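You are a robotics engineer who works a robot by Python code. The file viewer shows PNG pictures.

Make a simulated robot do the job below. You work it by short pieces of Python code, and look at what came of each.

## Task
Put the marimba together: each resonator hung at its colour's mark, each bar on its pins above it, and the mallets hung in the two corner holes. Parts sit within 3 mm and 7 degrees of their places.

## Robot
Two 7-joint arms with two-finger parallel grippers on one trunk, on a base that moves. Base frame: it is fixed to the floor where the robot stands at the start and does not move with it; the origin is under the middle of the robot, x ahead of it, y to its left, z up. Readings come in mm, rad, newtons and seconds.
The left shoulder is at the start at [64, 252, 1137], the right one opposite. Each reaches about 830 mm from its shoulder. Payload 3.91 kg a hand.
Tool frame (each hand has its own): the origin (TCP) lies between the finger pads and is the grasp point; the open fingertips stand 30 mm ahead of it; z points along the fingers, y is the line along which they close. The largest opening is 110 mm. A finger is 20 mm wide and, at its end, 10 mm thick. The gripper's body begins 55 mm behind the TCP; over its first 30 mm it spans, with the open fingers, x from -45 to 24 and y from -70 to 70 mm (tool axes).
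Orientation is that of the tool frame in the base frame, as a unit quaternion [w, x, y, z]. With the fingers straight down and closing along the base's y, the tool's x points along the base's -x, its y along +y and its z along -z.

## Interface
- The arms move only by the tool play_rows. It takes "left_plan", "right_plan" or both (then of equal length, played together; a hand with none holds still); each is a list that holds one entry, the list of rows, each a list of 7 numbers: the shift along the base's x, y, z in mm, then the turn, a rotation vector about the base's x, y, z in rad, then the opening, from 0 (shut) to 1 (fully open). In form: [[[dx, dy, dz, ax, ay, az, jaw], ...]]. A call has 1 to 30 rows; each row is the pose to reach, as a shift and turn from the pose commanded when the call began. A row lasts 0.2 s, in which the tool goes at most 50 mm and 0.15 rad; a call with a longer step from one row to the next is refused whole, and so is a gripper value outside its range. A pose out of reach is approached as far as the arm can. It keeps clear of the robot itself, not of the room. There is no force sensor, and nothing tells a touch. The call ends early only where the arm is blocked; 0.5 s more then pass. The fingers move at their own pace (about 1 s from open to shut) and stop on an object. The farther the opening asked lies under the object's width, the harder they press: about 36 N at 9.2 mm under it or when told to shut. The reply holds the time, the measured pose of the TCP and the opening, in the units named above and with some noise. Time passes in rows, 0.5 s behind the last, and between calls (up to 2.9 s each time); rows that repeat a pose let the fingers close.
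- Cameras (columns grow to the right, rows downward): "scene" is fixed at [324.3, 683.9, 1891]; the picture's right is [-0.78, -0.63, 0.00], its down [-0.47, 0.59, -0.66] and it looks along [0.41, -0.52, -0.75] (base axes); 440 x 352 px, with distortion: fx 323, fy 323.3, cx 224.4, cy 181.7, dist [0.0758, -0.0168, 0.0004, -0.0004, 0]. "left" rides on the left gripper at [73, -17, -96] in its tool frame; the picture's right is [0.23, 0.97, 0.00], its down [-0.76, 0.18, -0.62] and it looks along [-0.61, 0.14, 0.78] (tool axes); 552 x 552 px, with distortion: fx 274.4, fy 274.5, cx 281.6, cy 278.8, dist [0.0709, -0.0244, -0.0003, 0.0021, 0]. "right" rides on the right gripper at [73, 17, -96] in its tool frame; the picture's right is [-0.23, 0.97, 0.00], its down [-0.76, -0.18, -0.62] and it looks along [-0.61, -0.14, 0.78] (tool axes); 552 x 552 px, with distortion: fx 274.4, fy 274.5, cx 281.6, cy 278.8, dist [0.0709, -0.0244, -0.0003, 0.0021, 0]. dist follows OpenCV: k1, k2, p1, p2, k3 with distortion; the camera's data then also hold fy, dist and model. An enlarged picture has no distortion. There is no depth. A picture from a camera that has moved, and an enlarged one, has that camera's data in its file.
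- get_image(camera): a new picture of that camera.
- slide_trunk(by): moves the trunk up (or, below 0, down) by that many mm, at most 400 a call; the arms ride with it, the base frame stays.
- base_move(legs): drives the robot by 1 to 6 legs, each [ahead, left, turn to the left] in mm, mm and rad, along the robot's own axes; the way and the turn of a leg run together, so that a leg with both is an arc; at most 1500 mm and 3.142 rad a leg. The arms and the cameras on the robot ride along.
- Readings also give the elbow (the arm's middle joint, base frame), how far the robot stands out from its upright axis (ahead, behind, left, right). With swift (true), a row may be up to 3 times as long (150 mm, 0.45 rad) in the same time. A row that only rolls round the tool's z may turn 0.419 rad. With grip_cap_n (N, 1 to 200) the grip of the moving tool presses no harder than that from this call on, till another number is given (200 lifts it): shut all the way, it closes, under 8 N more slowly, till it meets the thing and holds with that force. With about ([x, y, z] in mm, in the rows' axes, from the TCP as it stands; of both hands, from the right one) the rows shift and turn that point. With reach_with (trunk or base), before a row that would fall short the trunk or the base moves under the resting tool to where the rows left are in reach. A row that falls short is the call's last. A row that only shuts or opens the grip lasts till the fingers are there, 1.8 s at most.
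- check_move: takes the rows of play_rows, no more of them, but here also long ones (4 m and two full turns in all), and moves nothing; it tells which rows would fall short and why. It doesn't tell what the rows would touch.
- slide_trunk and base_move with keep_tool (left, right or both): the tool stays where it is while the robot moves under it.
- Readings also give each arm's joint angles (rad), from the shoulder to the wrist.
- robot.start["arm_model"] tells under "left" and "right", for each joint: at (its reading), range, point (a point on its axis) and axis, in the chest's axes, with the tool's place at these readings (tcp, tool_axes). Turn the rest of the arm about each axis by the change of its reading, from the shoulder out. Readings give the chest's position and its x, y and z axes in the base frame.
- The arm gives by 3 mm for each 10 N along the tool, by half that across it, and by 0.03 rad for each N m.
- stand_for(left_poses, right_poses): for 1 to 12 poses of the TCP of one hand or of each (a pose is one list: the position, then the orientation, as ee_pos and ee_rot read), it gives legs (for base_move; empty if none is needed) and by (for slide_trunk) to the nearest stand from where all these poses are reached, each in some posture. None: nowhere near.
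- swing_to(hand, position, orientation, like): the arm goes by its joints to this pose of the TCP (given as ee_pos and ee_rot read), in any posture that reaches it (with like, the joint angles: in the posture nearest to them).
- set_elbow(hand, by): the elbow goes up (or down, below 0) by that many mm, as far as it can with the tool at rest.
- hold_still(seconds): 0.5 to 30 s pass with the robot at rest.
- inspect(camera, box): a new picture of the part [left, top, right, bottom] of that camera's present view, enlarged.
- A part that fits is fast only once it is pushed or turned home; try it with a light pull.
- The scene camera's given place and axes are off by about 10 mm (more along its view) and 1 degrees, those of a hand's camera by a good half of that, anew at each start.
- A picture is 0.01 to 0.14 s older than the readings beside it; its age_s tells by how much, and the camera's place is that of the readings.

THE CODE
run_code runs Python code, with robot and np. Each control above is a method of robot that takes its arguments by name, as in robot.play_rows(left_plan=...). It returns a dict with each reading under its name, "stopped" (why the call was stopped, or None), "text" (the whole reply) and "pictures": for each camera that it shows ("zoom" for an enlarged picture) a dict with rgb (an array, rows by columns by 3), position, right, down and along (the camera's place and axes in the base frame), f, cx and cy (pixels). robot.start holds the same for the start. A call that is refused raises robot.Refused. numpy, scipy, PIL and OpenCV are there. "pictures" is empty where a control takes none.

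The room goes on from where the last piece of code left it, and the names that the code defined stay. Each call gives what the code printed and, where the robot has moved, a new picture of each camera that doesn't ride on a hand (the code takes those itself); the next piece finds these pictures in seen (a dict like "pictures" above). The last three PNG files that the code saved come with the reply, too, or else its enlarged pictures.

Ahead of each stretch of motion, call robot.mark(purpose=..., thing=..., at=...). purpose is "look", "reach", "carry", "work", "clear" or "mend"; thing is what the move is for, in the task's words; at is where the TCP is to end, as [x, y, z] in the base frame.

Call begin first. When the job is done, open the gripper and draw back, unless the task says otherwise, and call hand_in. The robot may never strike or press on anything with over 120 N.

Request:
begin()

```text
The code runs in /workdir/runs/start0.
t: 0.0
left_ee_pos: [367.3, 308.6, 1157.4]
left_ee_rot: [0.0, 0.0, 1.0, 0.0]
left_width: 110.0
left_joint angles: [0.162, 2.142, 0.763, 2.091, -0.909, 1.606, -2.304]
left_elbow: [143.3, 523.5, 1314.0]
right_ee_pos: [508.3, -434.4, 1170.7]
right_ee_rot: [0.0, 0.0, 1.0, 0.0]
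right_width: 110.1
right_joint angles: [-0.11, 2.278, 0.693, 1.384, 2.142, -1.66, 0.271]
right_elbow: [209.8, -493.9, 1316.7]
trunk travel left (down, up): [-400.0, 114.0]
robot x, y, heading: [-1.6, 1.9, 0.003]
stands out: [555.0, 291.0, 600.0, 569.0]
chest position: [45.6, 0.3, 1146.1]
chest axes: [[0.8926, 0.0, -0.4508], [0.0, 1.0, 0.0], [0.4508, 0.0, 0.8926]]
at 0 s; pictures: scene
```

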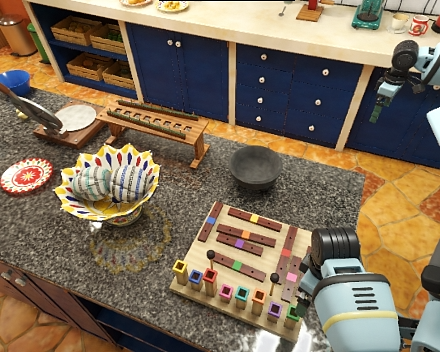

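```python
from PIL import Image
import json
print(robot.start.keys())
print(robot.start['arm_model'])
p=robot.start['pictures']['scene']
print({k:v for k,v in p.items() if k!='rgb'})
z=robot.inspect(camera='scene',box=[160,190,320,345])
print(z['text'])
Image.fromarray(z['pictures']['zoom']['rgb']).save('a.png')
print({k:v for k,v in z['pictures']['zoom'].items() if k!='rgb'}, z['pictures']['zoom']['rgb'].shape)
z2=robot.inspect(camera='scene',box=[90,80,220,180])
Image.fromarray(z2['pictures']['zoom']['rgb']).save('b.png')
l=robot.get_image(camera='left');r=robot.get_image(camera='right')
Image.fromarray(np.hstack([l['pictures']['left']['rgb'],r['pictures']['right']['rgb']])).save('c.png')
```

```text
dict_keys(['stopped', 'text', 't', 'left_ee_pos', 'left_ee_rot', 'left_width', 'left_joint angles', 'left_elbow', 'right_ee_pos', 'right_ee_rot', 'right_width', 'right_joint angles', 'right_elbow', 'trunk travel left (down, up)', 'robot x, y, heading', 'stands out', 'chest position', 'chest axes', 'pictures', 'arm_model'])
{'left': {'at': [0.16197, 2.14134, 0.76219, 2.09125, -0.90932, 1.6064, -2.30383], 'range': [[-1.15192, 2.96706], [-0.40143, 2.56563], [-2.56563, 2.56563], [0.03491, 2.51327], [-2.86234, 2.86234], [-2.00713, 2.00713], [-3.00197, 3.00197]], 'point': [[20.0, 182.0, 0.0], [20.0, 252.0, 0.0], [11.3, 336.0, 53.2], [9.6, 520.9, 198.1], [73.7, 464.3, 255.1], [195.2, 309.2, 324.8], [220.0, 309.3, 275.7]], 'axis': [[0.0, -1.0, 0.0], [0.9869, 0.0, 0.1613], [0.0871, -0.8416, -0.5331], [0.7796, 0.3907, -0.4894], [-0.5813, 0.7421, -0.3336], [0.6626, 0.6698, 0.3352], [-0.4513, -0.0002, 0.8924]], 'slides': [False, False, False, False, False, False, False], 'tcp': [280.9, 309.3, 155.2], 'tool_axes': [[-0.8924, -0.0009, -0.4513], [-0.0009, 1.0, -0.0002], [0.4513, 0.0002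, -0.8924]]}, 'right': {'at': [-0.10943, 2.27818, 0.69237, 1.38405, 2.14117, -1.65911, 0.27105], 'range': [[-1.15192, 2.96706], [-0.40143, 2.56563], [-2.56563, 2.56563], [0.03491, 2.51327], [-2.86234, 2.86234], [-2.00713, 2.00713], [-3.00197, 3.00197]], 'point': [[20.0, -182.0, 0.0], [20.0, -252.0, 0.0], [27.1, -327.9, 64.5], [68.2, -492.5, 226.9], [146.0, -491.0, 294.0], [316.7, -435.3, 400.8], [341.5, -435.3, 351.7]], 'axis': [[0.0, -1.0, 0.0], [-0.994, 0.0, 0.1093], [0.071, -0.76, 0.646], [-0.5707, 0.5002, 0.6513], [0.8171, 0.2666, 0.5112], [0.2391, -0.9635, 0.1204], [0.4505, 0.0002, -0.8928]], 'slides': [False, False, False, False, False, False, False], 'tcp': [402.3, -435.3, 231.2], 'tool_axes': [[-0.8928, 0.0001, -0.4505], [-0.0001, 1.0, 0.0002], [0.4505, 0.0002, -0.8928]]}}
{'position': array([ 324.3,  683.9, 1891. ]), 'right': array([-0.7804, -0.6252,  0.    ]), 'down': array([-0.4688,  0.5852, -0.6616]), 'along': array([ 0.4137, -0.5163, -0.7498]), 'f': 323.0, 'cx': 224.4, 'cy': 181.7, 'fy': 323.3, 'dist': array([ 0.0758, -0.0168,  0.0004, -0.0004,  0.    ]), 'model': 'radial', 'age_s': 0.049}
2.31 times; it has an f, cx and cy of its own
{'position': array([ 324.3,  683.9, 1891. ]), 'right': array([-0.7804, -0.6252,  0.    ]), 'down': array([-0.4688,  0.5852, -0.6616]), 'along': array([ 0.4137, -0.5163, -0.7498]), 'f': 745.3, 'cx': 184.3, 'cy': -19.1, 'age_s': 0.049} (351, 440, 3)
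at 0 s; pictures: a.png, b.png, c.png
```

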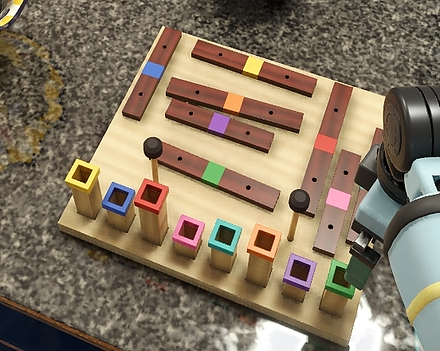

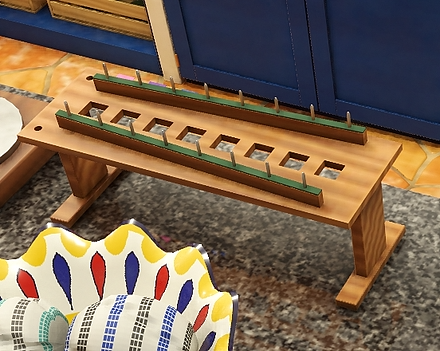

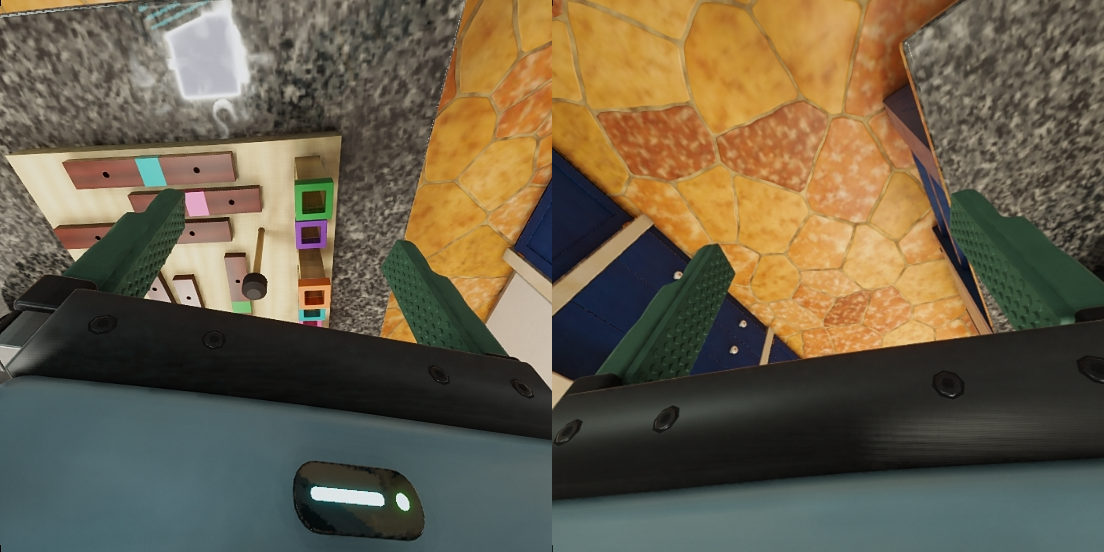

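```python
import cv2, pickle
def save(p,name,scale=2):
    im=Image.fromarray(p['rgb'] if isinstance(p,dict) else p)
    if scale!=1: im=im.resize((int(im.width*scale),int(im.height*scale)),Image.LANCZOS)
    im.save(name)
def zoom(cam,box):
    return robot.inspect(camera=cam,box=box)['pictures']['zoom']
S0=robot.start['pictures']['scene']
save(S0,'a.png',3)
Z1=zoom('scene',[95,88,165,144]); Z2=zoom('scene',[145,98,215,154])
save(Z1,'b.png',2);save(Z2,'c.png',2)
for z in (Z1,Z2): print({k:v for k,v in z.items() if k!='rgb'})
L0=l['pictures']['left'];print({k:v for k,v in L0.items() if k!='rgb'})
```

```text
{'position': array([ 324.3,  683.9, 1891. ]), 'right': array([-0.7804, -0.6252,  0.    ]), 'down': array([-0.4688,  0.5852, -0.6616]), 'along': array([ 0.4137, -0.5163, -0.7498]), 'f': 2039.0, 'cx': 809.1, 'cy': 585.8, 'age_s': 0.049}
{'position': array([ 324.3,  683.9, 1891. ]), 'right': array([-0.7804, -0.6252,  0.    ]), 'down': array([-0.4688,  0.5852, -0.6616]), 'along': array([ 0.4137, -0.5163, -0.7498]), 'f': 2036.0, 'cx': 498.4, 'cy': 524.5, 'age_s': 0.049}
{'position': array([ 294.6,  291.5, 1253.2]), 'right': array([-2.281e-01,  9.736e-01, -5.000e-04]), 'down': array([0.7609, 0.1785, 0.6237]), 'along': array([ 0.6074,  0.1419, -0.7816]), 'f': 274.4, 'cx': 281.6, 'cy': 278.8, 'fy': 274.5, 'dist': array([ 0.0709, -0.0244, -0.0003,  0.0021,  0.    ]), 'model': 'radial', 'age_s': 0.039}
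at 0 s; pictures: a.png, b.png, c.png
```

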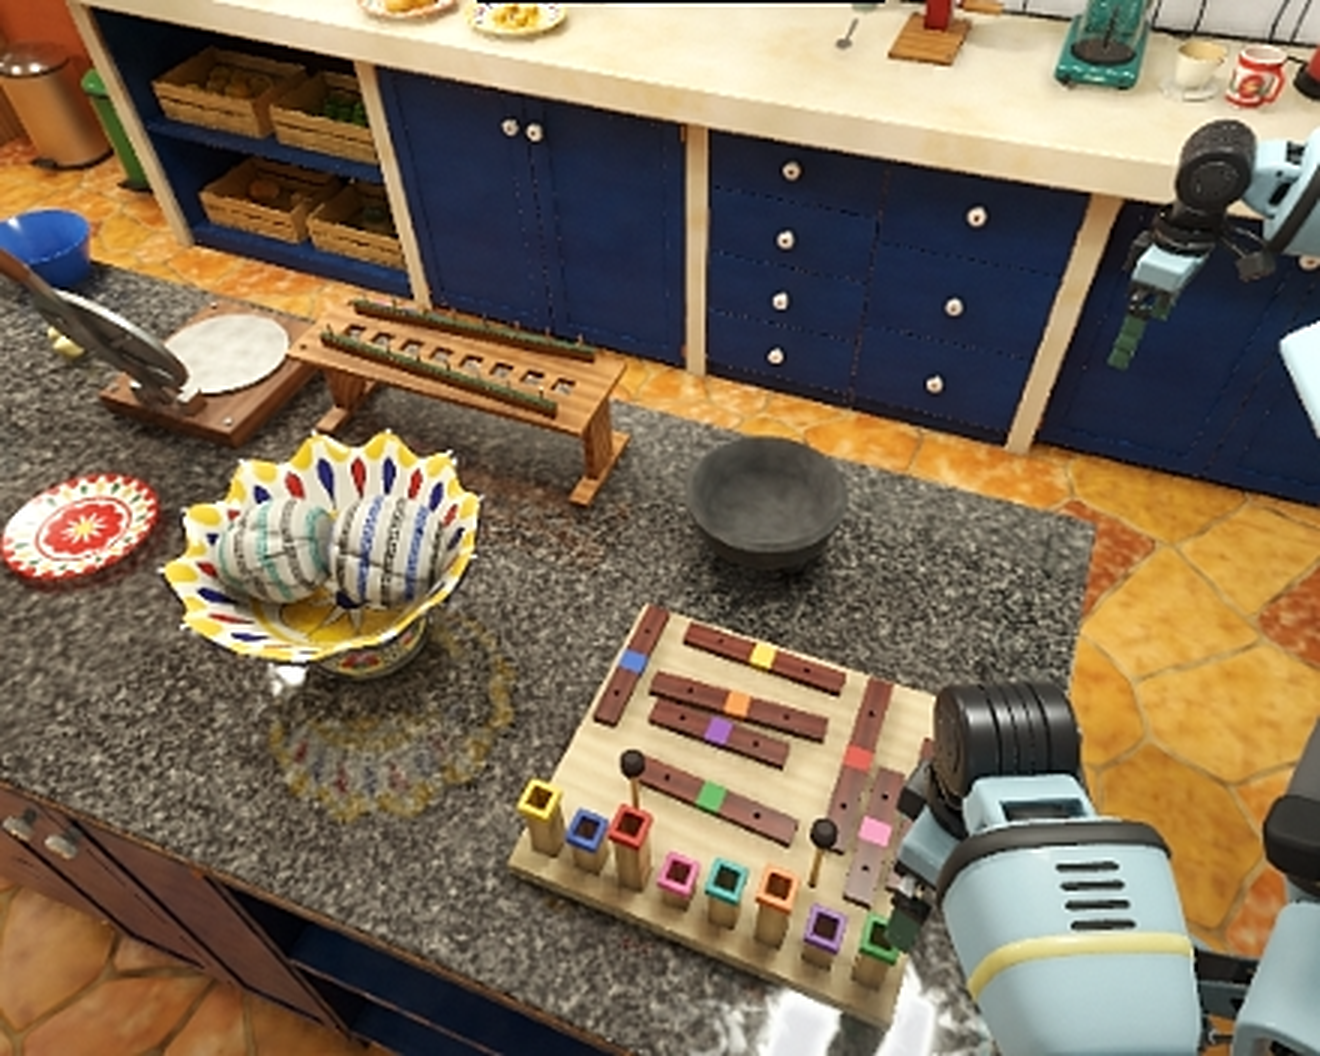

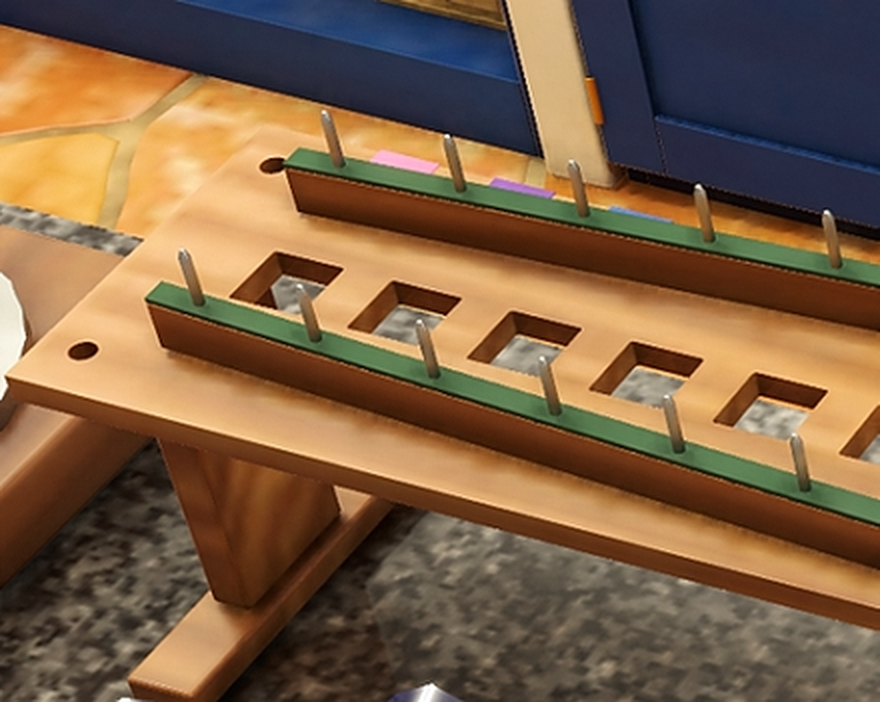

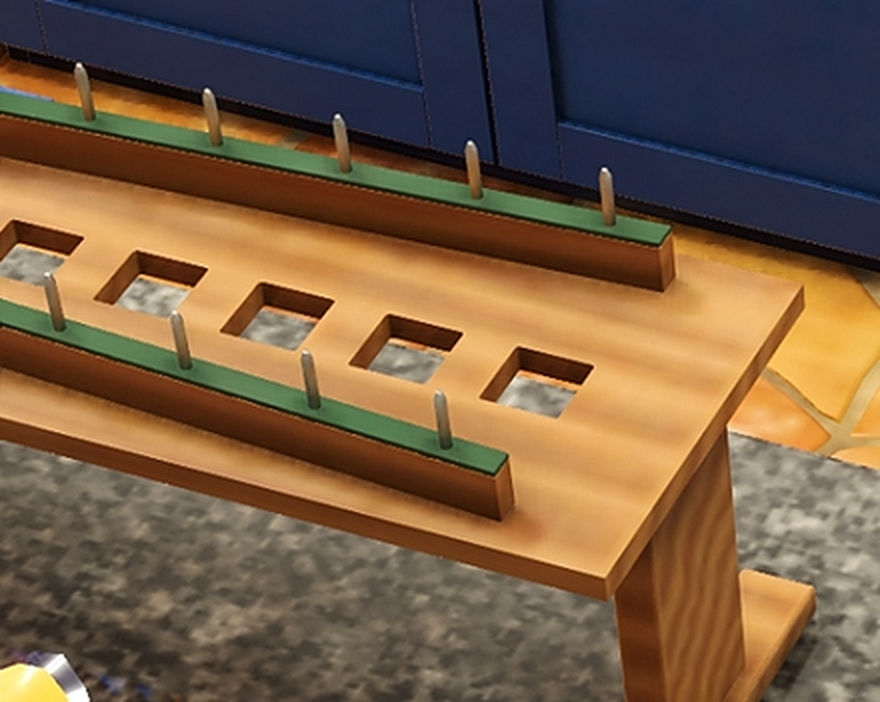

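```python
def ray(p,uv):
    uv=np.atleast_2d(np.array(uv,float))
    fy=p.get('fy',p['f'])
    K=np.array([[p['f'],0,p['cx']],[0,fy,p['cy']],[0,0,1]])
    if 'dist' in p and p['dist'] is not None:
        n=cv2.undistortPointsIter(uv.reshape(-1,1,2),K,np.array(p['dist'],float),None,None,(3,50,1e-9)).reshape(-1,2)
    else:
        n=np.c_[(uv[:,0]-p['cx'])/p['f'],(uv[:,1]-p['cy'])/fy]
    R=np.c_[p['right'],p['down'],p['along']]
    d=np.c_[n,np.ones(len(n))]@R.T
    return d/np.linalg.norm(d,axis=1,keepdims=True)
def onz(p,uv,z):
    d=ray(p,uv);o=np.array(p['position'],float)
    return np.squeeze(o+d*((z-o[2])/d[:,2])[:,None])
def proj(p,P):
    P=np.atleast_2d(np.array(P,float))
    R=np.c_[p['right'],p['down'],p['along']]
    c=(P-p['position'])@np.linalg.inv(R).T
    fy=p.get('fy',p['f'])
    K=np.array([[p['f'],0,p['cx']],[0,fy,p['cy']],[0,0,1]])
    d=np.array(p['dist'],float) if 'dist' in p else np.zeros(5)
    return np.squeeze(cv2.projectPoints(c,np.zeros(3),np.zeros(3),K,d)[0])
def tri(obs):
    A=np.zeros((3,3));b=np.zeros(3);L=[]
    for p,uv in obs:
        d=ray(p,uv)[0];M=np.eye(3)-np.outer(d,d);A+=M;b+=M@p['position'];L.append((M,p['position']))
    X=np.linalg.solve(A,b)
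    return X,[round(float(np.linalg.norm(M@(X-o))),2) for M,o in L]
np.set_printoptions(precision=1,suppress=True,linewidth=160)
ZA=zoom('scene',[240,215,320,279]);ZB=zoom('scene',[240,265,320,329]);ZC=zoom('left',[0,100,360,340])
save(ZA,'a.png');save(ZB,'b.png');save(ZC,'c.png')
print(ZC['rgb'].shape)
```

```text
(552, 552, 3)
at 0 s; pictures: a.png, b.png, c.png
```

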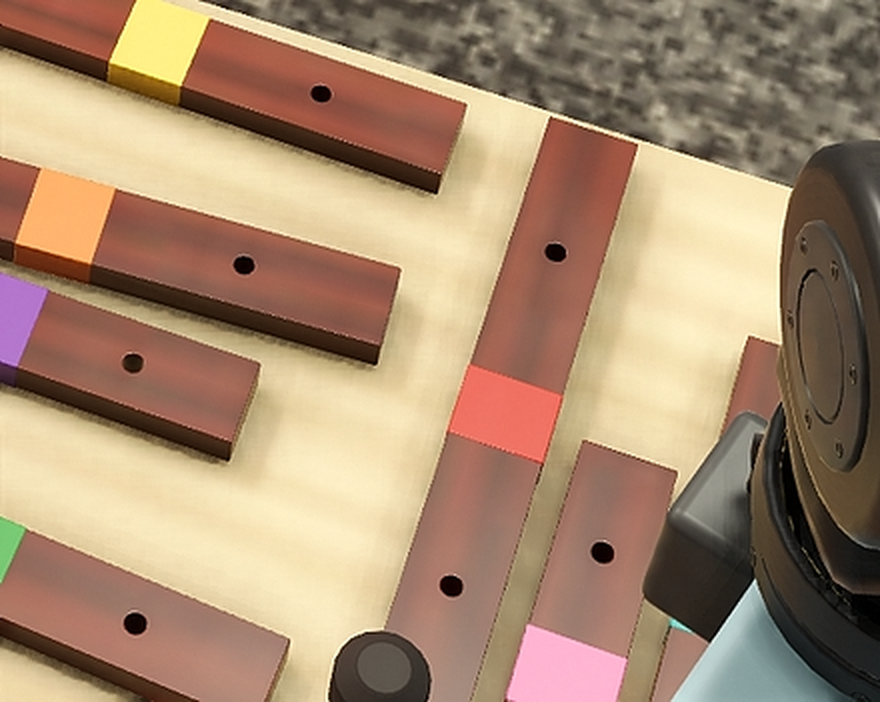

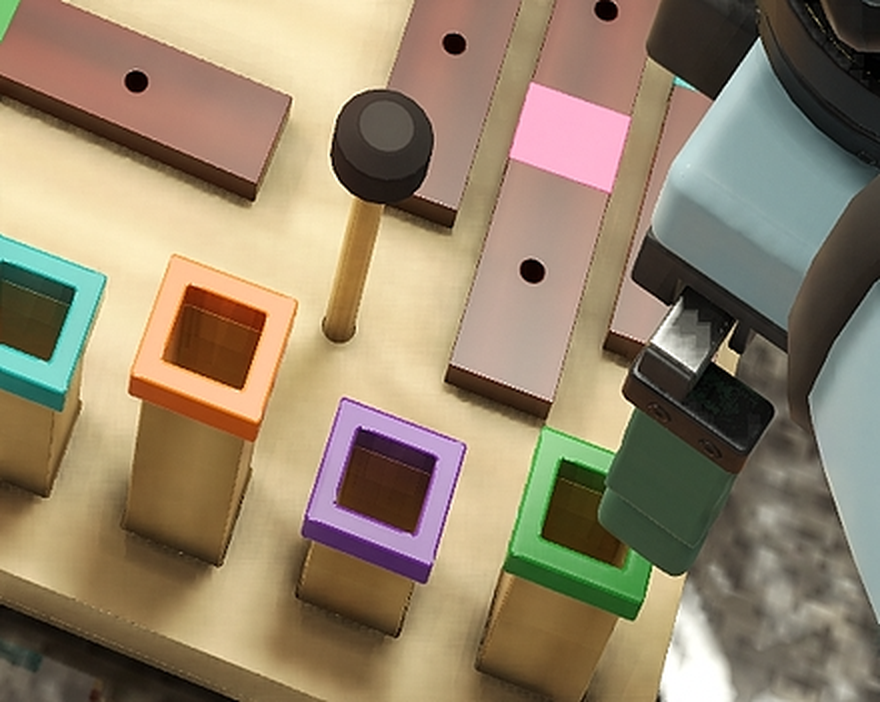

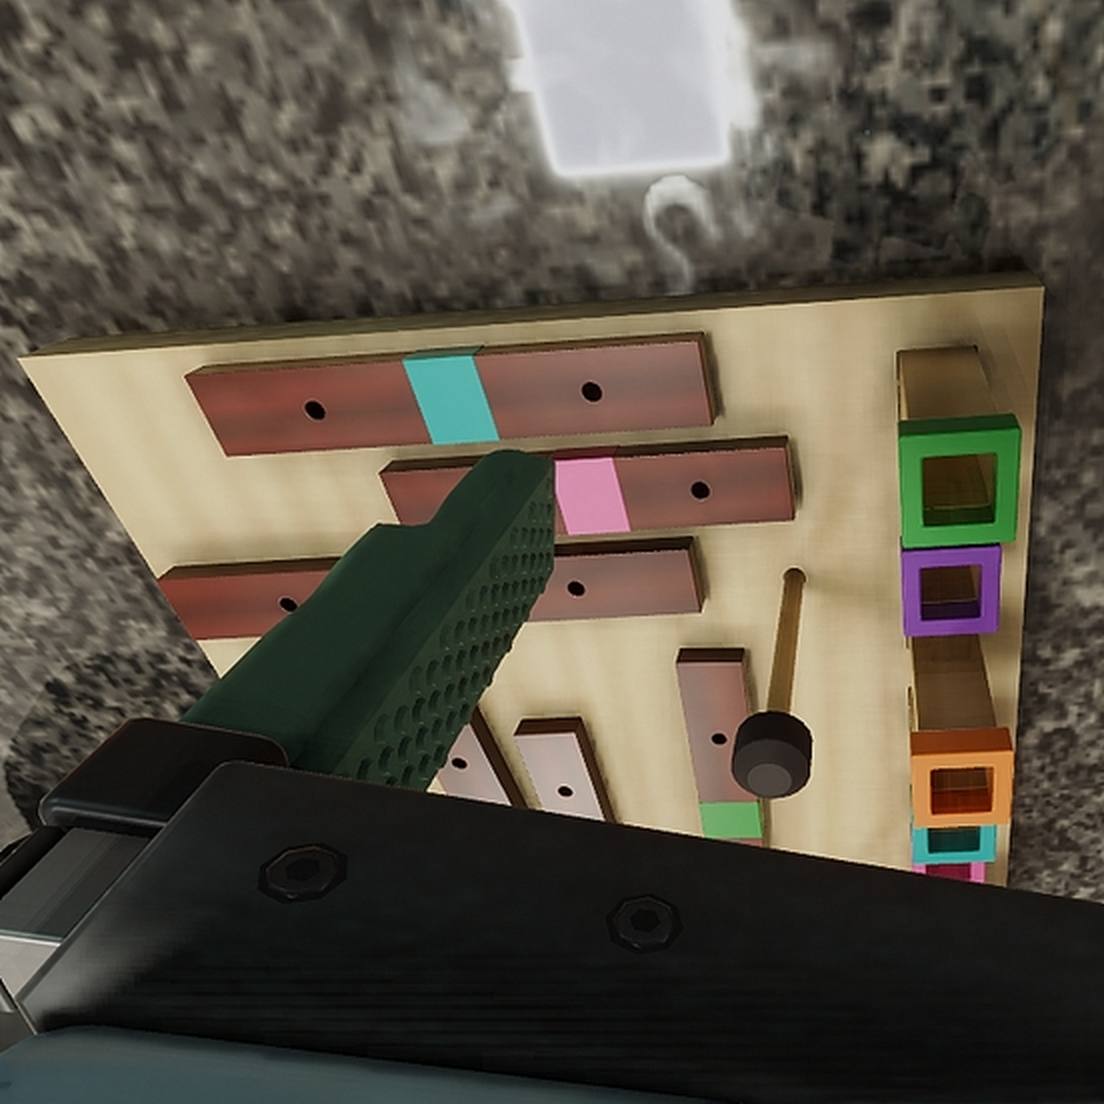

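```python
h=lambda *a:(np.array(a,float)+.5)/2-.5
print('pink hole',tri([(ZB,h(532,271)),(ZC,h(700,490))]))
print('red hole',tri([(ZB,h(454,43)),(ZC,h(576,589))]))
print('red hole2',tri([(ZA,h(555,252)),(ZC,h(289,604))]))
print('green hole',tri([(ZB,h(136,81)),(ZC,h(718,739))]))
print('purple hole',tri([(ZA,h(132,363)),(ZC,h(565,791))]))
print('orange hole',tri([(ZA,h(244,265)),(ZC,h(459,763))]))
print('mallet base',tri([(ZB,h(338,328)),(ZC,h(794,577))]))
print('mallet top',tri([(ZB,h(386,125)),(ZC,h(769,778))]))
print('purple res',tri([(ZB,h(386,482)),(ZC,h(951,592))]))
print('orange res',tri([(ZB,h(215,338)),(ZC,h(962,790))]))
```

```text
pink hole (array([422.8, 265.4, 978.1]), [2.5, 2.5])
red hole (array([473.5, 223.5, 974.4]), [4.4, 4.4])
red hole2 (array([509.5, 112.2, 966.7]), [6.95, 6.95])
green hole (array([537. , 283.8, 967.9]), [3.69, 3.69])
purple hole (array([585.6, 218.8, 965.5]), [5.22, 5.22])
orange hole (array([578.9, 172.2, 965.9]), [5.99, 5.99])
mallet base (array([456.8, 302.7, 960.9]), [2.2, 2.2])
mallet top (array([ 458.7,  301.4, 1074. ]), [3.48, 3.48])
purple res (array([ 419.4,  349.3, 1016.5]), [1.09, 1.09])
orange res (array([ 464.5,  362.2, 1056.6]), [2.07, 2.07])
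at 0 s; pictures: none, as the robot has not moved
```

```python
t3=lambda *a:(np.array(a,float)+.5)/3-.5
for n,uv,z in [('tray corner FL',(510,863),960),('tray far',(645,604),960),('tray NL',(893,1010),960),
 ('counter corner',(1093,522),935),('counter far edge',(625,403),935),('counter far edge2',(110,267),935),('counter near edge',(0,780),935),('counter near edge2',(620,1040),935),
 ('foot1',(585,505),935),('foot2',(628,447),935),('foot3',(325,437),935),('mortar',(768,497),1020),('bowl',(325,545),1090),('bowl foot',(360,660),935),('tortilla',(230,352),975)]:
    print(n,onz(S0,t3(*uv),z))
for zf in (1060,1080,1100):
  print(zf)
  for n,p,uv in [('deck c',Z2,(608,578)),('deck c',Z2,(803,285)),('deck c',Z1,(6,378)),('deck',Z1,(265,125)),('hole',Z1,(83,350)),('hole',Z1,(273,165)),('sq1',Z1,(286,281)),('sq8',Z2,(537,382))]:
    print(n,onz(p,h(*uv),zf))
print(onz(Z2,h(812,590),950),onz(Z1,h(128,682),950))
```

```text
tray corner FL [703.9 469.2 960. ]
tray far [807.  138.3 960. ]
tray NL [342.6 349.9 960. ]
counter corner [ 444.5 -355.5  935. ]
counter far edge [1089.7 -152.6  935. ]
counter far edge2 [1995.9  131.5  935. ]
counter near edge [1201.2  726.4  935. ]
counter near edge2 [520.8 516.2 935. ]
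foot1 [993.6  43.4 935. ]
foot2 [1023.1  -81.5  935. ]
foot3 [1376.6  176.9  935. ]
mortar [ 764.4  -53.4 1020. ]
bowl [1065.1  369.6 1090. ]
bowl foot [1029.5  397.9  935. ]
tortilla [1591.9  166.7  975. ]
1060
deck c [ 994.1   36.7 1060. ]
deck c [1040.2 -108.2 1060. ]
deck c [1413.1  171.3 1060. ]
deck [1460.8   26.1 1060. ]
hole [1405.6  146.2 1060. ]
hole [1439.6   39.8 1060. ]
sq1 [1383.1   80.  1060. ]
sq8 [1074.2  -17.8 1060. ]
1080
deck c [ 978.    52.3 1080. ]
deck c [1023.   -89.2 1080. ]
deck c [1386.9  183.7 1080. ]
deck [1433.5   42.  1080. ]
hole [1379.6  159.2 1080. ]
hole [1412.7   55.3 1080. ]
sq1 [1357.7   94.5 1080. ]
sq8 [1056.2   -0.9 1080. ]
1100
deck c [ 961.8   67.9 1100. ]
deck c [1005.8  -70.1 1100. ]
deck c [1360.7  196.  1100. ]
deck [1406.1   57.8 1100. ]
hole [1353.5  172.1 1100. ]
hole [1385.9   70.8 1100. ]
sq1 [1332.2  109.  1100. ]
sq8 [1038.1   16.  1100. ]
[1024.1  -88.1  950. ] [1384.7  181.2  950. ]
at 0 s; pictures: none, as the robot has not moved
```

```python
import time
from scipy.spatial.transform import Rotation as Rot
th0=np.arctan2(131.5+355.5,1995.9-444.5);print(np.degrees(th0))
U=np.array([np.cos(th0),np.sin(th0),0]);V=np.array([-np.sin(th0),np.cos(th0),0]);O=np.array([444.5,-355.5,0])
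def c2w(u,v,z): return O+u*U+v*V+np.array([0,0,z])
def w2c(P): P=np.array(P,float);return np.stack([(P-O)@U,(P-O)@V,P[...,2]],-1)
def q_of(R): q=Rot.from_matrix(R).as_quat();return [q[3],q[0],q[1],q[2]]
def R_of(q): return Rot.from_quat([q[1],q[2],q[3],q[0]]).as_matrix()
def Rz(a): return Rot.from_rotvec([0,0,a]).as_matrix()
RD=np.diag([-1.,1,-1])
def down(yaw): return Rz(yaw)@RD
def pose(P,R): return [float(x) for x in P]+[float(x) for x in q_of(R)]
print('robot',w2c([0,0,0]))
for uv in [(1020,450),(695,372),(190,243)]: print('cab',w2c(onz(S0,t3(*uv),0)))
print('cab top',w2c(onz(S0,t3(1150,170),900)),w2c(onz(S0,t3(400,45),900)))
def sf(**k):
    try:
        r=robot.stand_for(**k);return r['text']
    except Exception as e: return repr(e)
print(sf(left_poses=[pose(c2w(480,670,1090),down(th0))]))
print(sf(left_poses=[pose(c2w(1000,160,1130),down(th0+np.pi/2))]))
print(sf(left_poses=[pose(c2w(1000,160,1130),down(th0)),pose(c2w(690,160,1130),down(th0)),pose(c2w(350,400,1000),down(th0))]))
print(sf(left_poses=[pose(c2w(690,160,1130),down(th0)),pose(c2w(480,670,1090),down(th0))]))
print(sf(right_poses=[pose(c2w(690,160,1130),down(th0)),pose(c2w(480,670,1090),down(th0))]))
```

```text
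17.427595526398285
robot [-317.6  472.3    0. ]
cab [   23.6 -1218.3     0. ]
cab [ 1001.9 -1217.1     0. ]
cab [ 2882.8 -1226.5     0. ]
cab top [   -8.6 -1064.9   900. ] [ 1710.9 -1044.7   900. ]
legs: [[150.0, 75.0, 0.0]]
by: 0.0
legs: [[975.0, -525.0, 0.0]]
by: 0.0
legs: [[1050.0, -450.0, 0.0], [0.0, 0.0, 0.262]]
by: 0.0
legs: None
by: None
legs: None
by: None
at 0 s; pictures: scene
```

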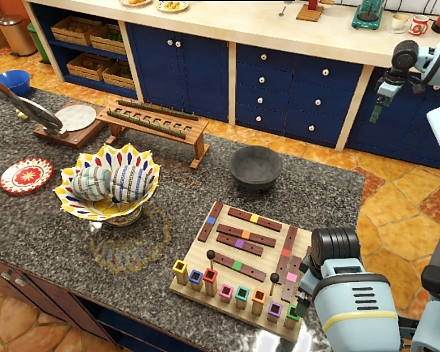

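```python
R0=r['pictures']['right']
print(w2c(onz(L0,[(0,14),(60,8),(125,0),(465,0),(415,215),(385,320)],935)))
print(w2c(onz(R0,[(903-552,45),(990-552,325),(955-552,3)],935)))
def sfc(**k):
    r=robot.stand_for(**k)
    if r['legs'] is None: return None
    x,y,a=robot.start['robot x, y, heading']
    for lg in r['legs']:
        x+=lg[0]*np.cos(a)-lg[1]*np.sin(a);y+=lg[0]*np.sin(a)+lg[1]*np.cos(a);a+=lg[2]
    return r['legs'],r['by'],w2c([x,y,0])[:2],round(np.degrees(a-th0))
for nm,k in [('mid',dict(left_poses=[pose(c2w(900,500,1250),down(th0))])),
 ('mid2',dict(left_poses=[pose(c2w(700,600,1100),down(th0))])),
 ('mid3',dict(right_poses=[pose(c2w(600,400,1100),down(th0))])),
 ('both tray',dict(left_poses=[pose(c2w(480,670,1090),down(th0))],right_poses=[pose(c2w(480,440,1000),down(th0))])),
 ('both frame',dict(left_poses=[pose(c2w(690,160,1130),down(th0+np.pi/2))],right_poses=[pose(c2w(1030,210,1130),down(th0+np.pi/2))])),
 ('R tray',dict(right_poses=[pose(c2w(480,670,1090),down(th0))])),
 ]:
    print(nm,sfc(**k))
```

```text
[[ 10.8 433.1 935. ]
 [ 11.7 484.6 935. ]
 [ 11.  539.1 935. ]
 [ 31.9 809.1 935. ]
 [216.  814.2 935. ]
 [404.  808.  935. ]]
[[  1.8  -1.9 935. ]
 [427.4 -10.5 935. ]
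 [ -0.4  44.5 935. ]]
mid ([[825.0, 900.0, 0.0], [0.0, 0.0, -1.571]], 100.0, array([ 736.3, 1089.4]), -107)
mid2 ([[525.0, 825.0, 0.0], [0.0, 0.0, -1.047]], 0.0, array([ 427.5, 1106.7]), -77)
mid3 ([[525.0, 825.0, 0.0]], 0.0, array([ 427.5, 1106.7]), -17)
both tray ([[150.0, 225.0, 0.0], [0.0, 0.0, 0.262]], 0.0, array([-108.6,  645. ]), -2)
both frame ([[1050.0, -450.0, 0.0], [0.0, 0.0, 1.571]], 0.0, array([ 550.7, -266.6]), 73)
R tray ([[75.0, 225.0, 0.0], [0.0, 0.0, 1.047]], 0.0, array([-180.2,  667.2]), 43)
at 0 s; pictures: scene
```

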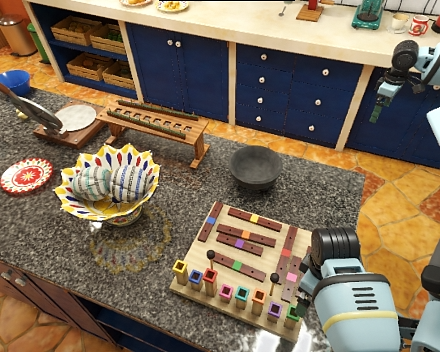

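```python
ZR=zoom('right',[276,0,552,276]);ZL=zoom('left',[330,100,552,380])
save(ZR,'a.png',1.5);save(ZL,'b.png',1.5)
print(w2c(R0['position']),w2c(L0['position']))
print(w2c(onz(R0,[(333,97)],0)),w2c(onz(R0,[(333,97)],100)))
ZT=zoom('scene',[165,195,285,320]);save(ZT,'c.png',2.5)
```

```text
[ -25.7  -57.5 1266.4] [  50.8  662.2 1253.2]
[182.2  44.7   0. ] [165.8  36.7 100. ]
at 0 s; pictures: a.png, b.png, c.png
```

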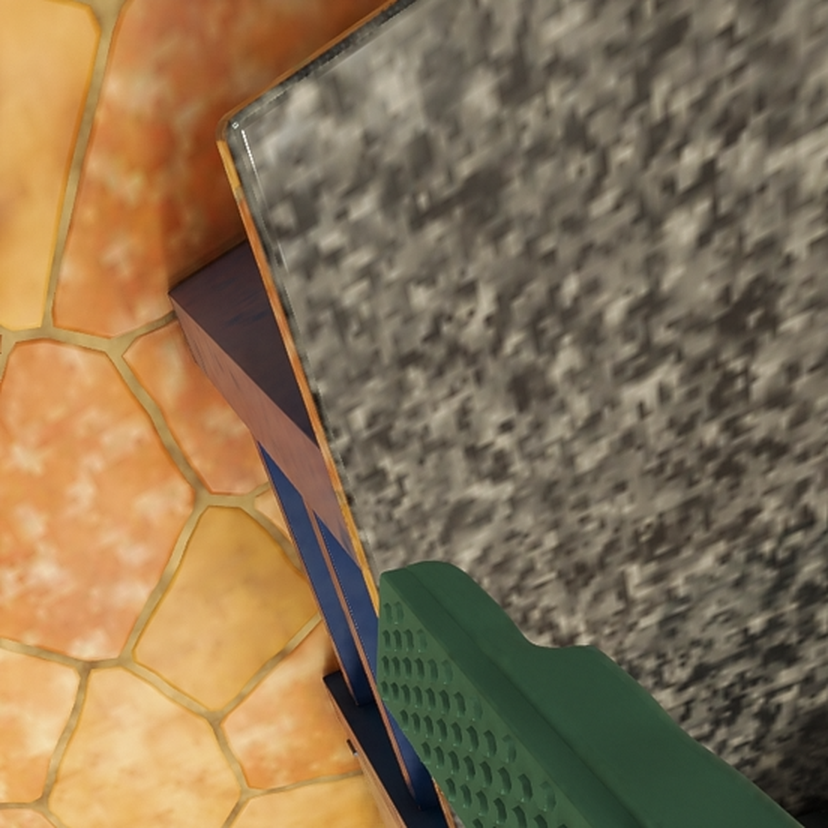

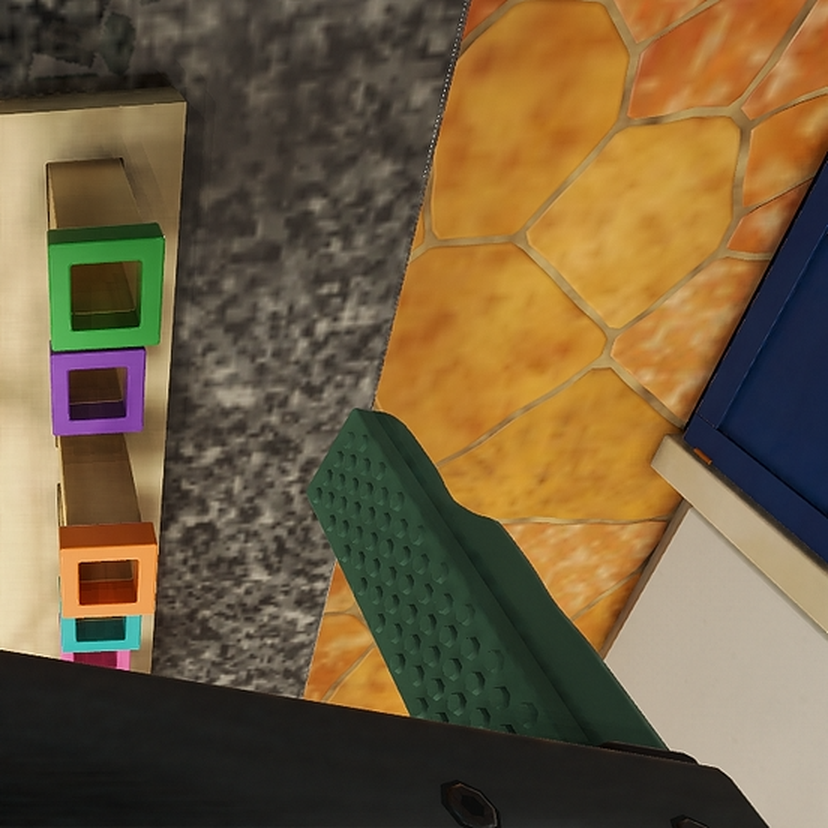

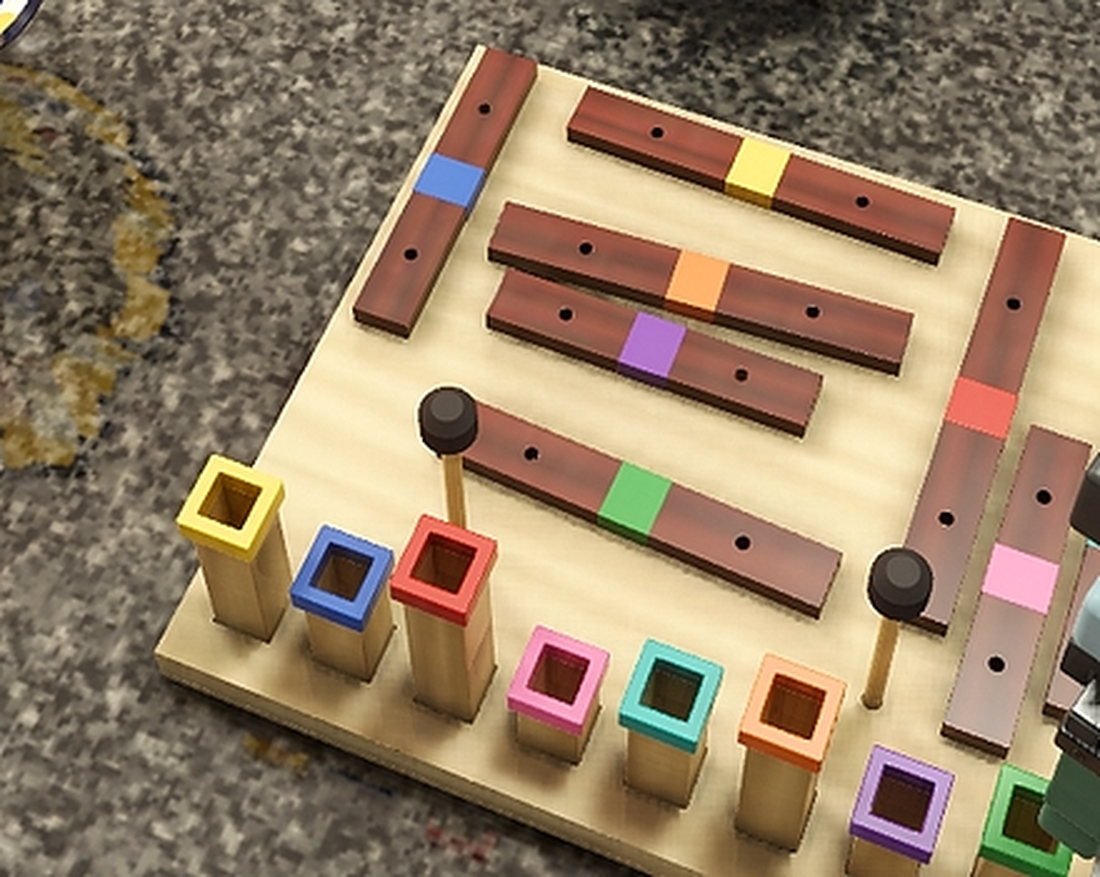

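```python
k25=lambda *a:(np.array(a,float)+.5)/2.5-.5
bars0={'blue':[(484,108),(410,254)],'yellow':[(657,132),(862,201)],'orange':[(585,248),(812,312)],'purple':[(566,314),(741,375)],'green':[(531,453),(742,543)],'red':[(1013,303),(946,518)],'pink':[(1043,496),(996,663)]}
for c,hs in bars0.items():
    P=w2c(onz(ZT,[k25(*x) for x in hs],968));d=P[1]-P[0]
    print(c,P.mean(0),round(np.linalg.norm(d),1),round(np.degrees(np.arctan2(d[1],d[0])),1))
P=w2c(onz(ZC,[h(315,410),h(591,392)],968));print('teal',P.mean(0),np.linalg.norm(P[1]-P[0]),P)
P=w2c(onz(ZC,[h(289,604),h(576,589)],968));print('red',P.mean(0),np.linalg.norm(P[1]-P[0]),P)
print('bar width',w2c(onz(ZT,[k25(*x) for x in [(582,88),(567,128),(955,209),(938,252)]],968)))
print('res base',w2c(onz(ZT,[k25(*x) for x in [(268,641),(368,682),(472,722),(578,765),(684,807),(793,852)]],958)))
print('mallet',w2c(onz(ZT,[k25(872,703)],958)))
# heights of the collars from the vertical row plane
def onv(p,uv,v):
    d=ray(p,uv);o=np.array(p['position'],float);t=(v-(o-O)@V)/(d@V)
    return w2c(o+d*t[:,None])
for c,uv in dict(yellow=(230,502),blue=(343,572),red=(444,563),pink=(559,675),teal=(671,690),orange=(792,707),purple=(902,799)).items():
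    print(c,onv(ZT,[k25(*uv)],678))
# arm model
AM=robot.start['arm_model']
def fk(hand,q):
    m=AM[hand];R=np.eye(3);t=np.zeros(3);pts=[];axs=[]
    for i in range(7):
        a=R@np.array(m['axis'][i]);a/=np.linalg.norm(a);p=R@np.array(m['point'][i])+t
        pts.append(p);axs.append(a)
        Q=Rot.from_rotvec(a*(q[i]-m['at'][i])).as_matrix()
        R=Q@R;t=Q@(t-p)+p
    return R@np.array(m['tcp'])+t,R@np.array(m['tool_axes']).T,np.array(pts),np.array(axs)
CA=np.array(robot.start['chest axes']).T;CP=np.array(robot.start['chest position'])
for hd in ('left','right'):
    P,R,pts,_=fk(hd,robot.start[hd+'_joint angles']);print(CP+CA@P);print(np.round(CA@R,2).tolist());print(CP+pts@CA.T)
```

```text
blue [472.5 450.3 968. ] 91.6 89.9
yellow [334.7 388.5 968. ] 105.4 178.6
orange [341.6 460.3 968. ] 110.4 -177.2
purple [349.5 500.4 968. ] 85.4 179.3
green [331.2 575.2 968. ] 100.5 176.1
red [201.6 477.3 968. ] 116.3 89.3
pink [165.9 550.6 968. ] 81.2 89.4
teal [132.4 524.9 968. ] 90.72147288614028 [[131.9 479.5 968. ]
 [132.9 570.2 968. ]]
red [201.7 491.1 968. ] 109.32733988554055 [[200.9 436.4 968. ]
 [202.6 545.8 968. ]]
bar width [[431.4 375.2 968. ]
 [429.6 400.9 968. ]
 [239.2 378.  968. ]
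 [240.5 404.6 968. ]]
res base [[454.6 688.5 958. ]
 [408.  689.4 958. ]
 [361.1 689.3 958. ]
 [314.1 690.1 958. ]
 [268.4 690.5 958. ]
 [222.3 691.6 958. ]]
mallet [209.7 621.8 958. ]
yellow [[ 466.5  678.  1055.8]]
blue [[ 419.5  678.  1029.8]]
red [[ 374.3  678.  1072.2]]
pink [[ 327.3  678.  1009.1]]
teal [[ 281.6  678.  1034.4]]
orange [[ 235.4  678.  1059.2]]
purple [[ 188.1  678.  1014.2]]
[ 366.4  309.3 1158.3]
[[-1.0, -0.0, 0.0], [-0.0, 1.0, 0.0], [-0.0, 0.0, -1.0]]
[[  63.5  182.3 1137.1]
 [  63.5  252.3 1137.1]
 [  79.7  336.3 1188.5]
 [ 143.5  521.1 1318.8]
 [ 226.4  464.4 1340.8]
 [ 366.2  309.3 1348.3]
 [ 366.2  309.3 1293.3]]
[ 508.8 -434.8 1171. ]
[[-1.0, -0.0, -0.0], [-0.0, 1.0, 0.0], [0.0, 0.0, -1.0]]
[[  63.5 -181.7 1137.1]
 [  63.5 -251.7 1137.1]
 [  98.9 -327.6 1191.4]
 [ 208.8 -492.2 1317.8]
 [ 308.5 -490.7 1342.6]
 [ 509.  -435.  1361. ]
 [ 509.  -434.9 1306. ]]
at 0 s; pictures: none, as the robot has not moved
```

```python
t0=time.time()
for i in range(4):
    z=robot.inspect(camera='left',box=[0,100,138,238]);p=z['pictures']['zoom'];print(p['position'],np.round(p['along'],4).tolist(),p['f'],p['cx'],p['cy'],list(z.keys()))
print(time.time()-t0)
g=robot.get_image(camera='left');print(g['text'],list(g.keys()))
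save(p,'a.png',1.5)
z=robot.inspect(camera='left',box=[370,220,462,312]);save(z['pictures']['zoom'],'b.png',1.5)
z=robot.inspect(camera='left',box=[115,175,207,267]);save(z['pictures']['zoom'],'c.png',1.5)
```

```text
[ 294.6  291.5 1253.2] [0.6074, 0.1419, -0.7816] 1132.5 1118.2 713.2 ['stopped', 'text', '4.13 times; it has an f, cx and cy of its own', 'pictures']
[ 294.6  291.5 1253.2] [0.6074, 0.1419, -0.7816] 1132.5 1118.2 713.2 ['stopped', 'text', '4.13 times; it has an f, cx and cy of its own', 'pictures']
[ 294.6  291.5 1253.2] [0.6074, 0.1419, -0.7816] 1132.5 1118.2 713.2 ['stopped', 'text', '4.13 times; it has an f, cx and cy of its own', 'pictures']
[ 294.6  291.5 1253.2] [0.6074, 0.1419, -0.7816] 1132.5 1118.2 713.2 ['stopped', 'text', '4.13 times; it has an f, cx and cy of its own', 'pictures']
1.7790484428405762
taken ['stopped', 'text', 'taken', 'pictures']
at 0 s; pictures: a.png, b.png, c.png
```

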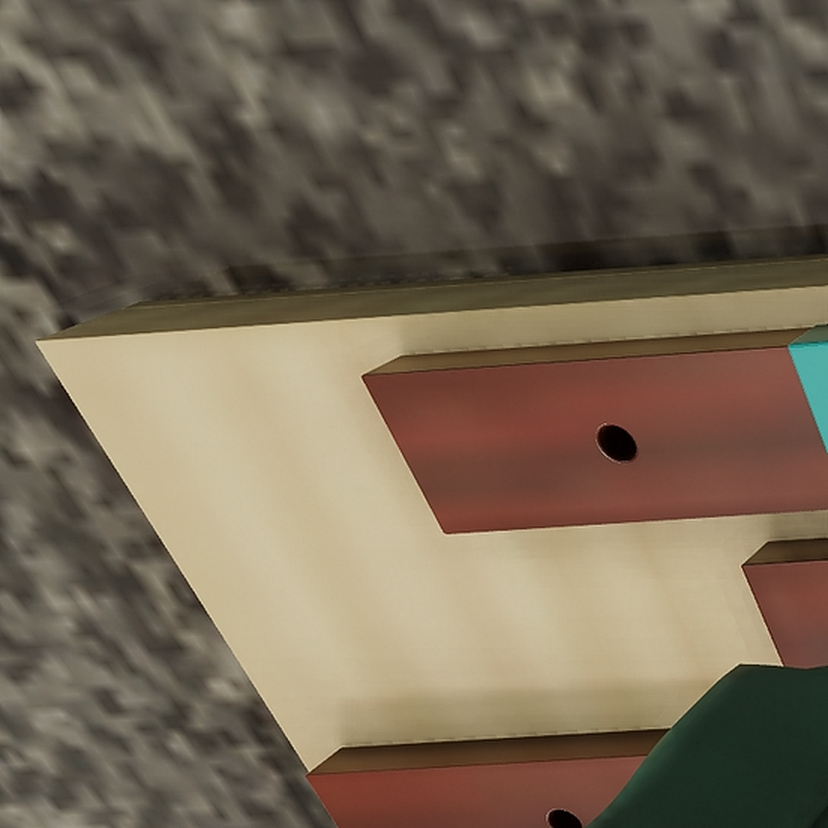

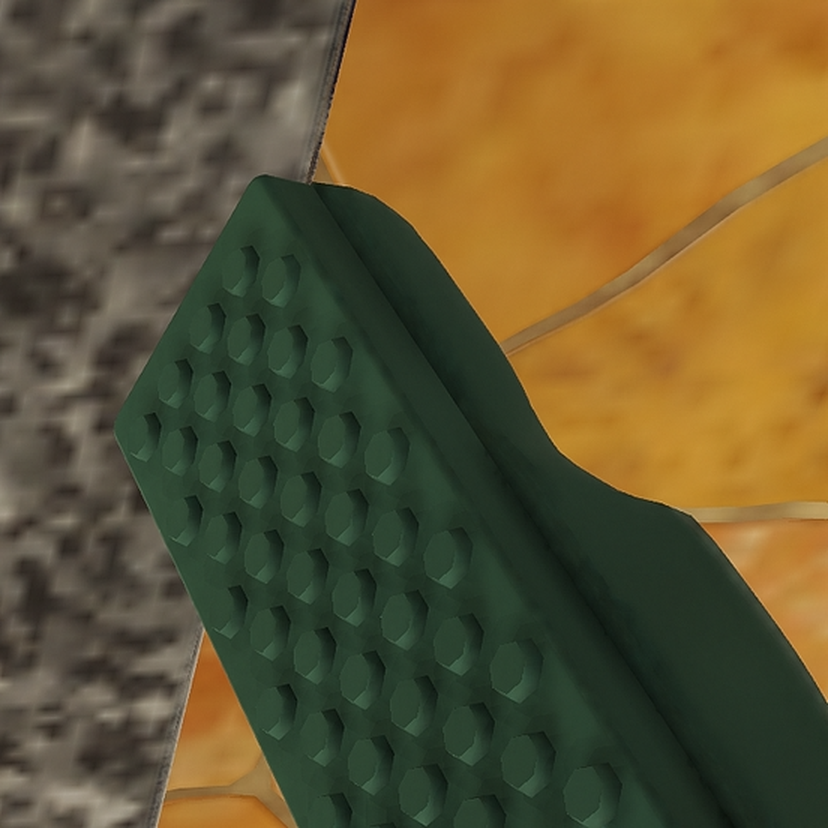

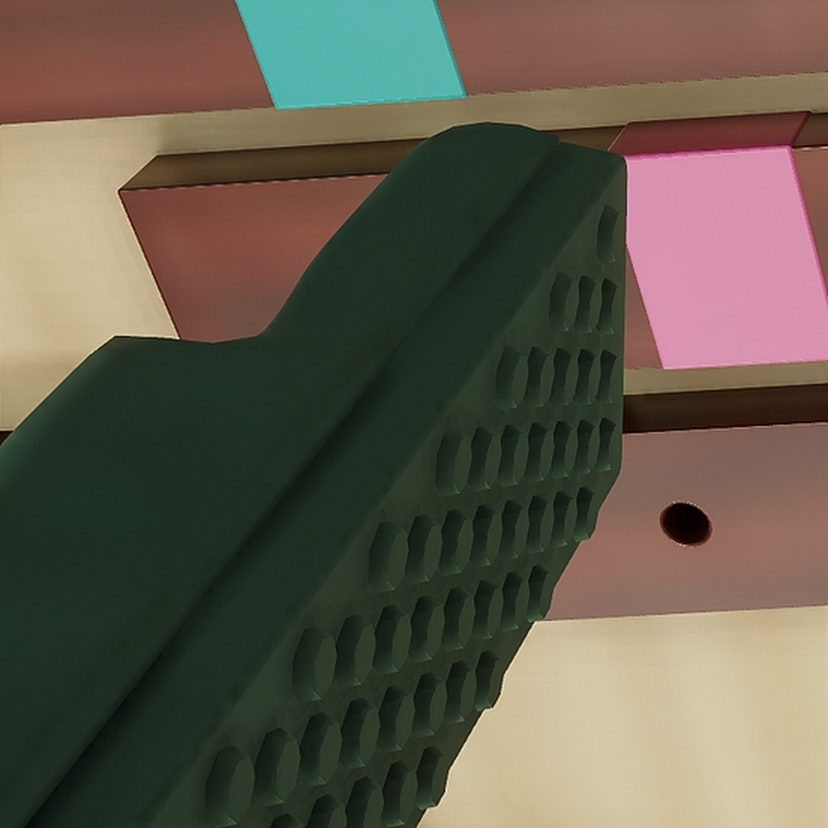

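```python
def snap(cam,scale=3,box=None):
    W,H=(440,352) if cam=='scene' else (552,552)
    if box is None: box=[0,0,W,H if cam=='scene' else 400]
    tw,th=W/scale,H/scale
    nx=max(1,int(np.ceil((box[2]-box[0]-8)/(tw-8))));ny=max(1,int(np.ceil((box[3]-box[1]-8)/(th-8))))
    xs=np.linspace(box[0],max(box[0],box[2]-tw),nx);ys=np.linspace(box[1],max(box[1],box[3]-th),ny)
    tiles=[zoom(cam,[int(x),int(y),int(min(W,x+tw)),int(min(H,y+th))]) for y in ys for x in xs]
    f=(323. if cam=='scene' else 274.4)*scale
    x0=min(-t['cx']/t['f'] for t in tiles);x1=max((t['rgb'].shape[1]-1-t['cx'])/t['f'] for t in tiles)
    y0=min(-t['cy']/t['f'] for t in tiles);y1=max((t['rgb'].shape[0]-1-t['cy'])/t['f'] for t in tiles)
    cx,cy=round(-x0*f),round(-y0*f);w,hh=int((x1-x0)*f),int((y1-y0)*f)
    acc=np.zeros((hh,w,3),np.float32);ws=np.zeros((hh,w),np.float32)
    for t in tiles:
        s=f/t['f'];M=np.array([[s,0,cx-s*t['cx']],[0,s,cy-s*t['cy']]])
        a,b=t['rgb'].shape[:2]
        wy=np.minimum(np.arange(a),a-1-np.arange(a));wx=np.minimum(np.arange(b),b-1-np.arange(b))
        wt=np.clip(np.minimum.outer(wy,wx)-1,0,20).astype(np.float32)
        im=cv2.warpAffine(t['rgb'].astype(np.float32),M,(w,hh),flags=cv2.INTER_CUBIC);wt=cv2.warpAffine(wt,M,(w,hh))
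        acc+=im*wt[...,None];ws+=wt
    rgb=np.clip(acc/np.maximum(ws,1e-6)[...,None],0,255).astype(np.uint8)
    t=tiles[-1];R=np.c_[t['right'],t['down'],t['along']];u_,_,vt=np.linalg.svd(R);R=u_@vt
    return dict(rgb=rgb,f=f,cx=cx,cy=cy,position=np.array(t['position'],float),right=R[:,0],down=R[:,1],along=R[:,2],cam=cam)
SN={}
SN['L0']=snap('left');SN['R0']=snap('right')
SN['Sf']=snap('scene',6,[88,88,216,172]);SN['St']=snap('scene',6,[165,195,330,345])
pickle.dump(SN,open('sn.pkl','wb'))
save(SN['L0'],'a.png',1);save(SN['R0'],'b.png',1);save(SN['Sf'],'c.png',1.5)
for k,s in SN.items(): print(k,s['rgb'].shape,s['cx'],s['cy'],s['position'])
```

```text
L0 (1166, 1596, 3) 813 809 [ 294.6  291.5 1253.2]
R0 (1166, 1596, 3) 813 809 [ 437.2 -418.1 1266.4]
Sf (503, 762, 3) 813 562 [ 324.3  683.9 1891. ]
St (888, 983, 3) 355 -76 [ 324.3  683.9 1891. ]
at 0 s; pictures: a.png, b.png, c.png
```

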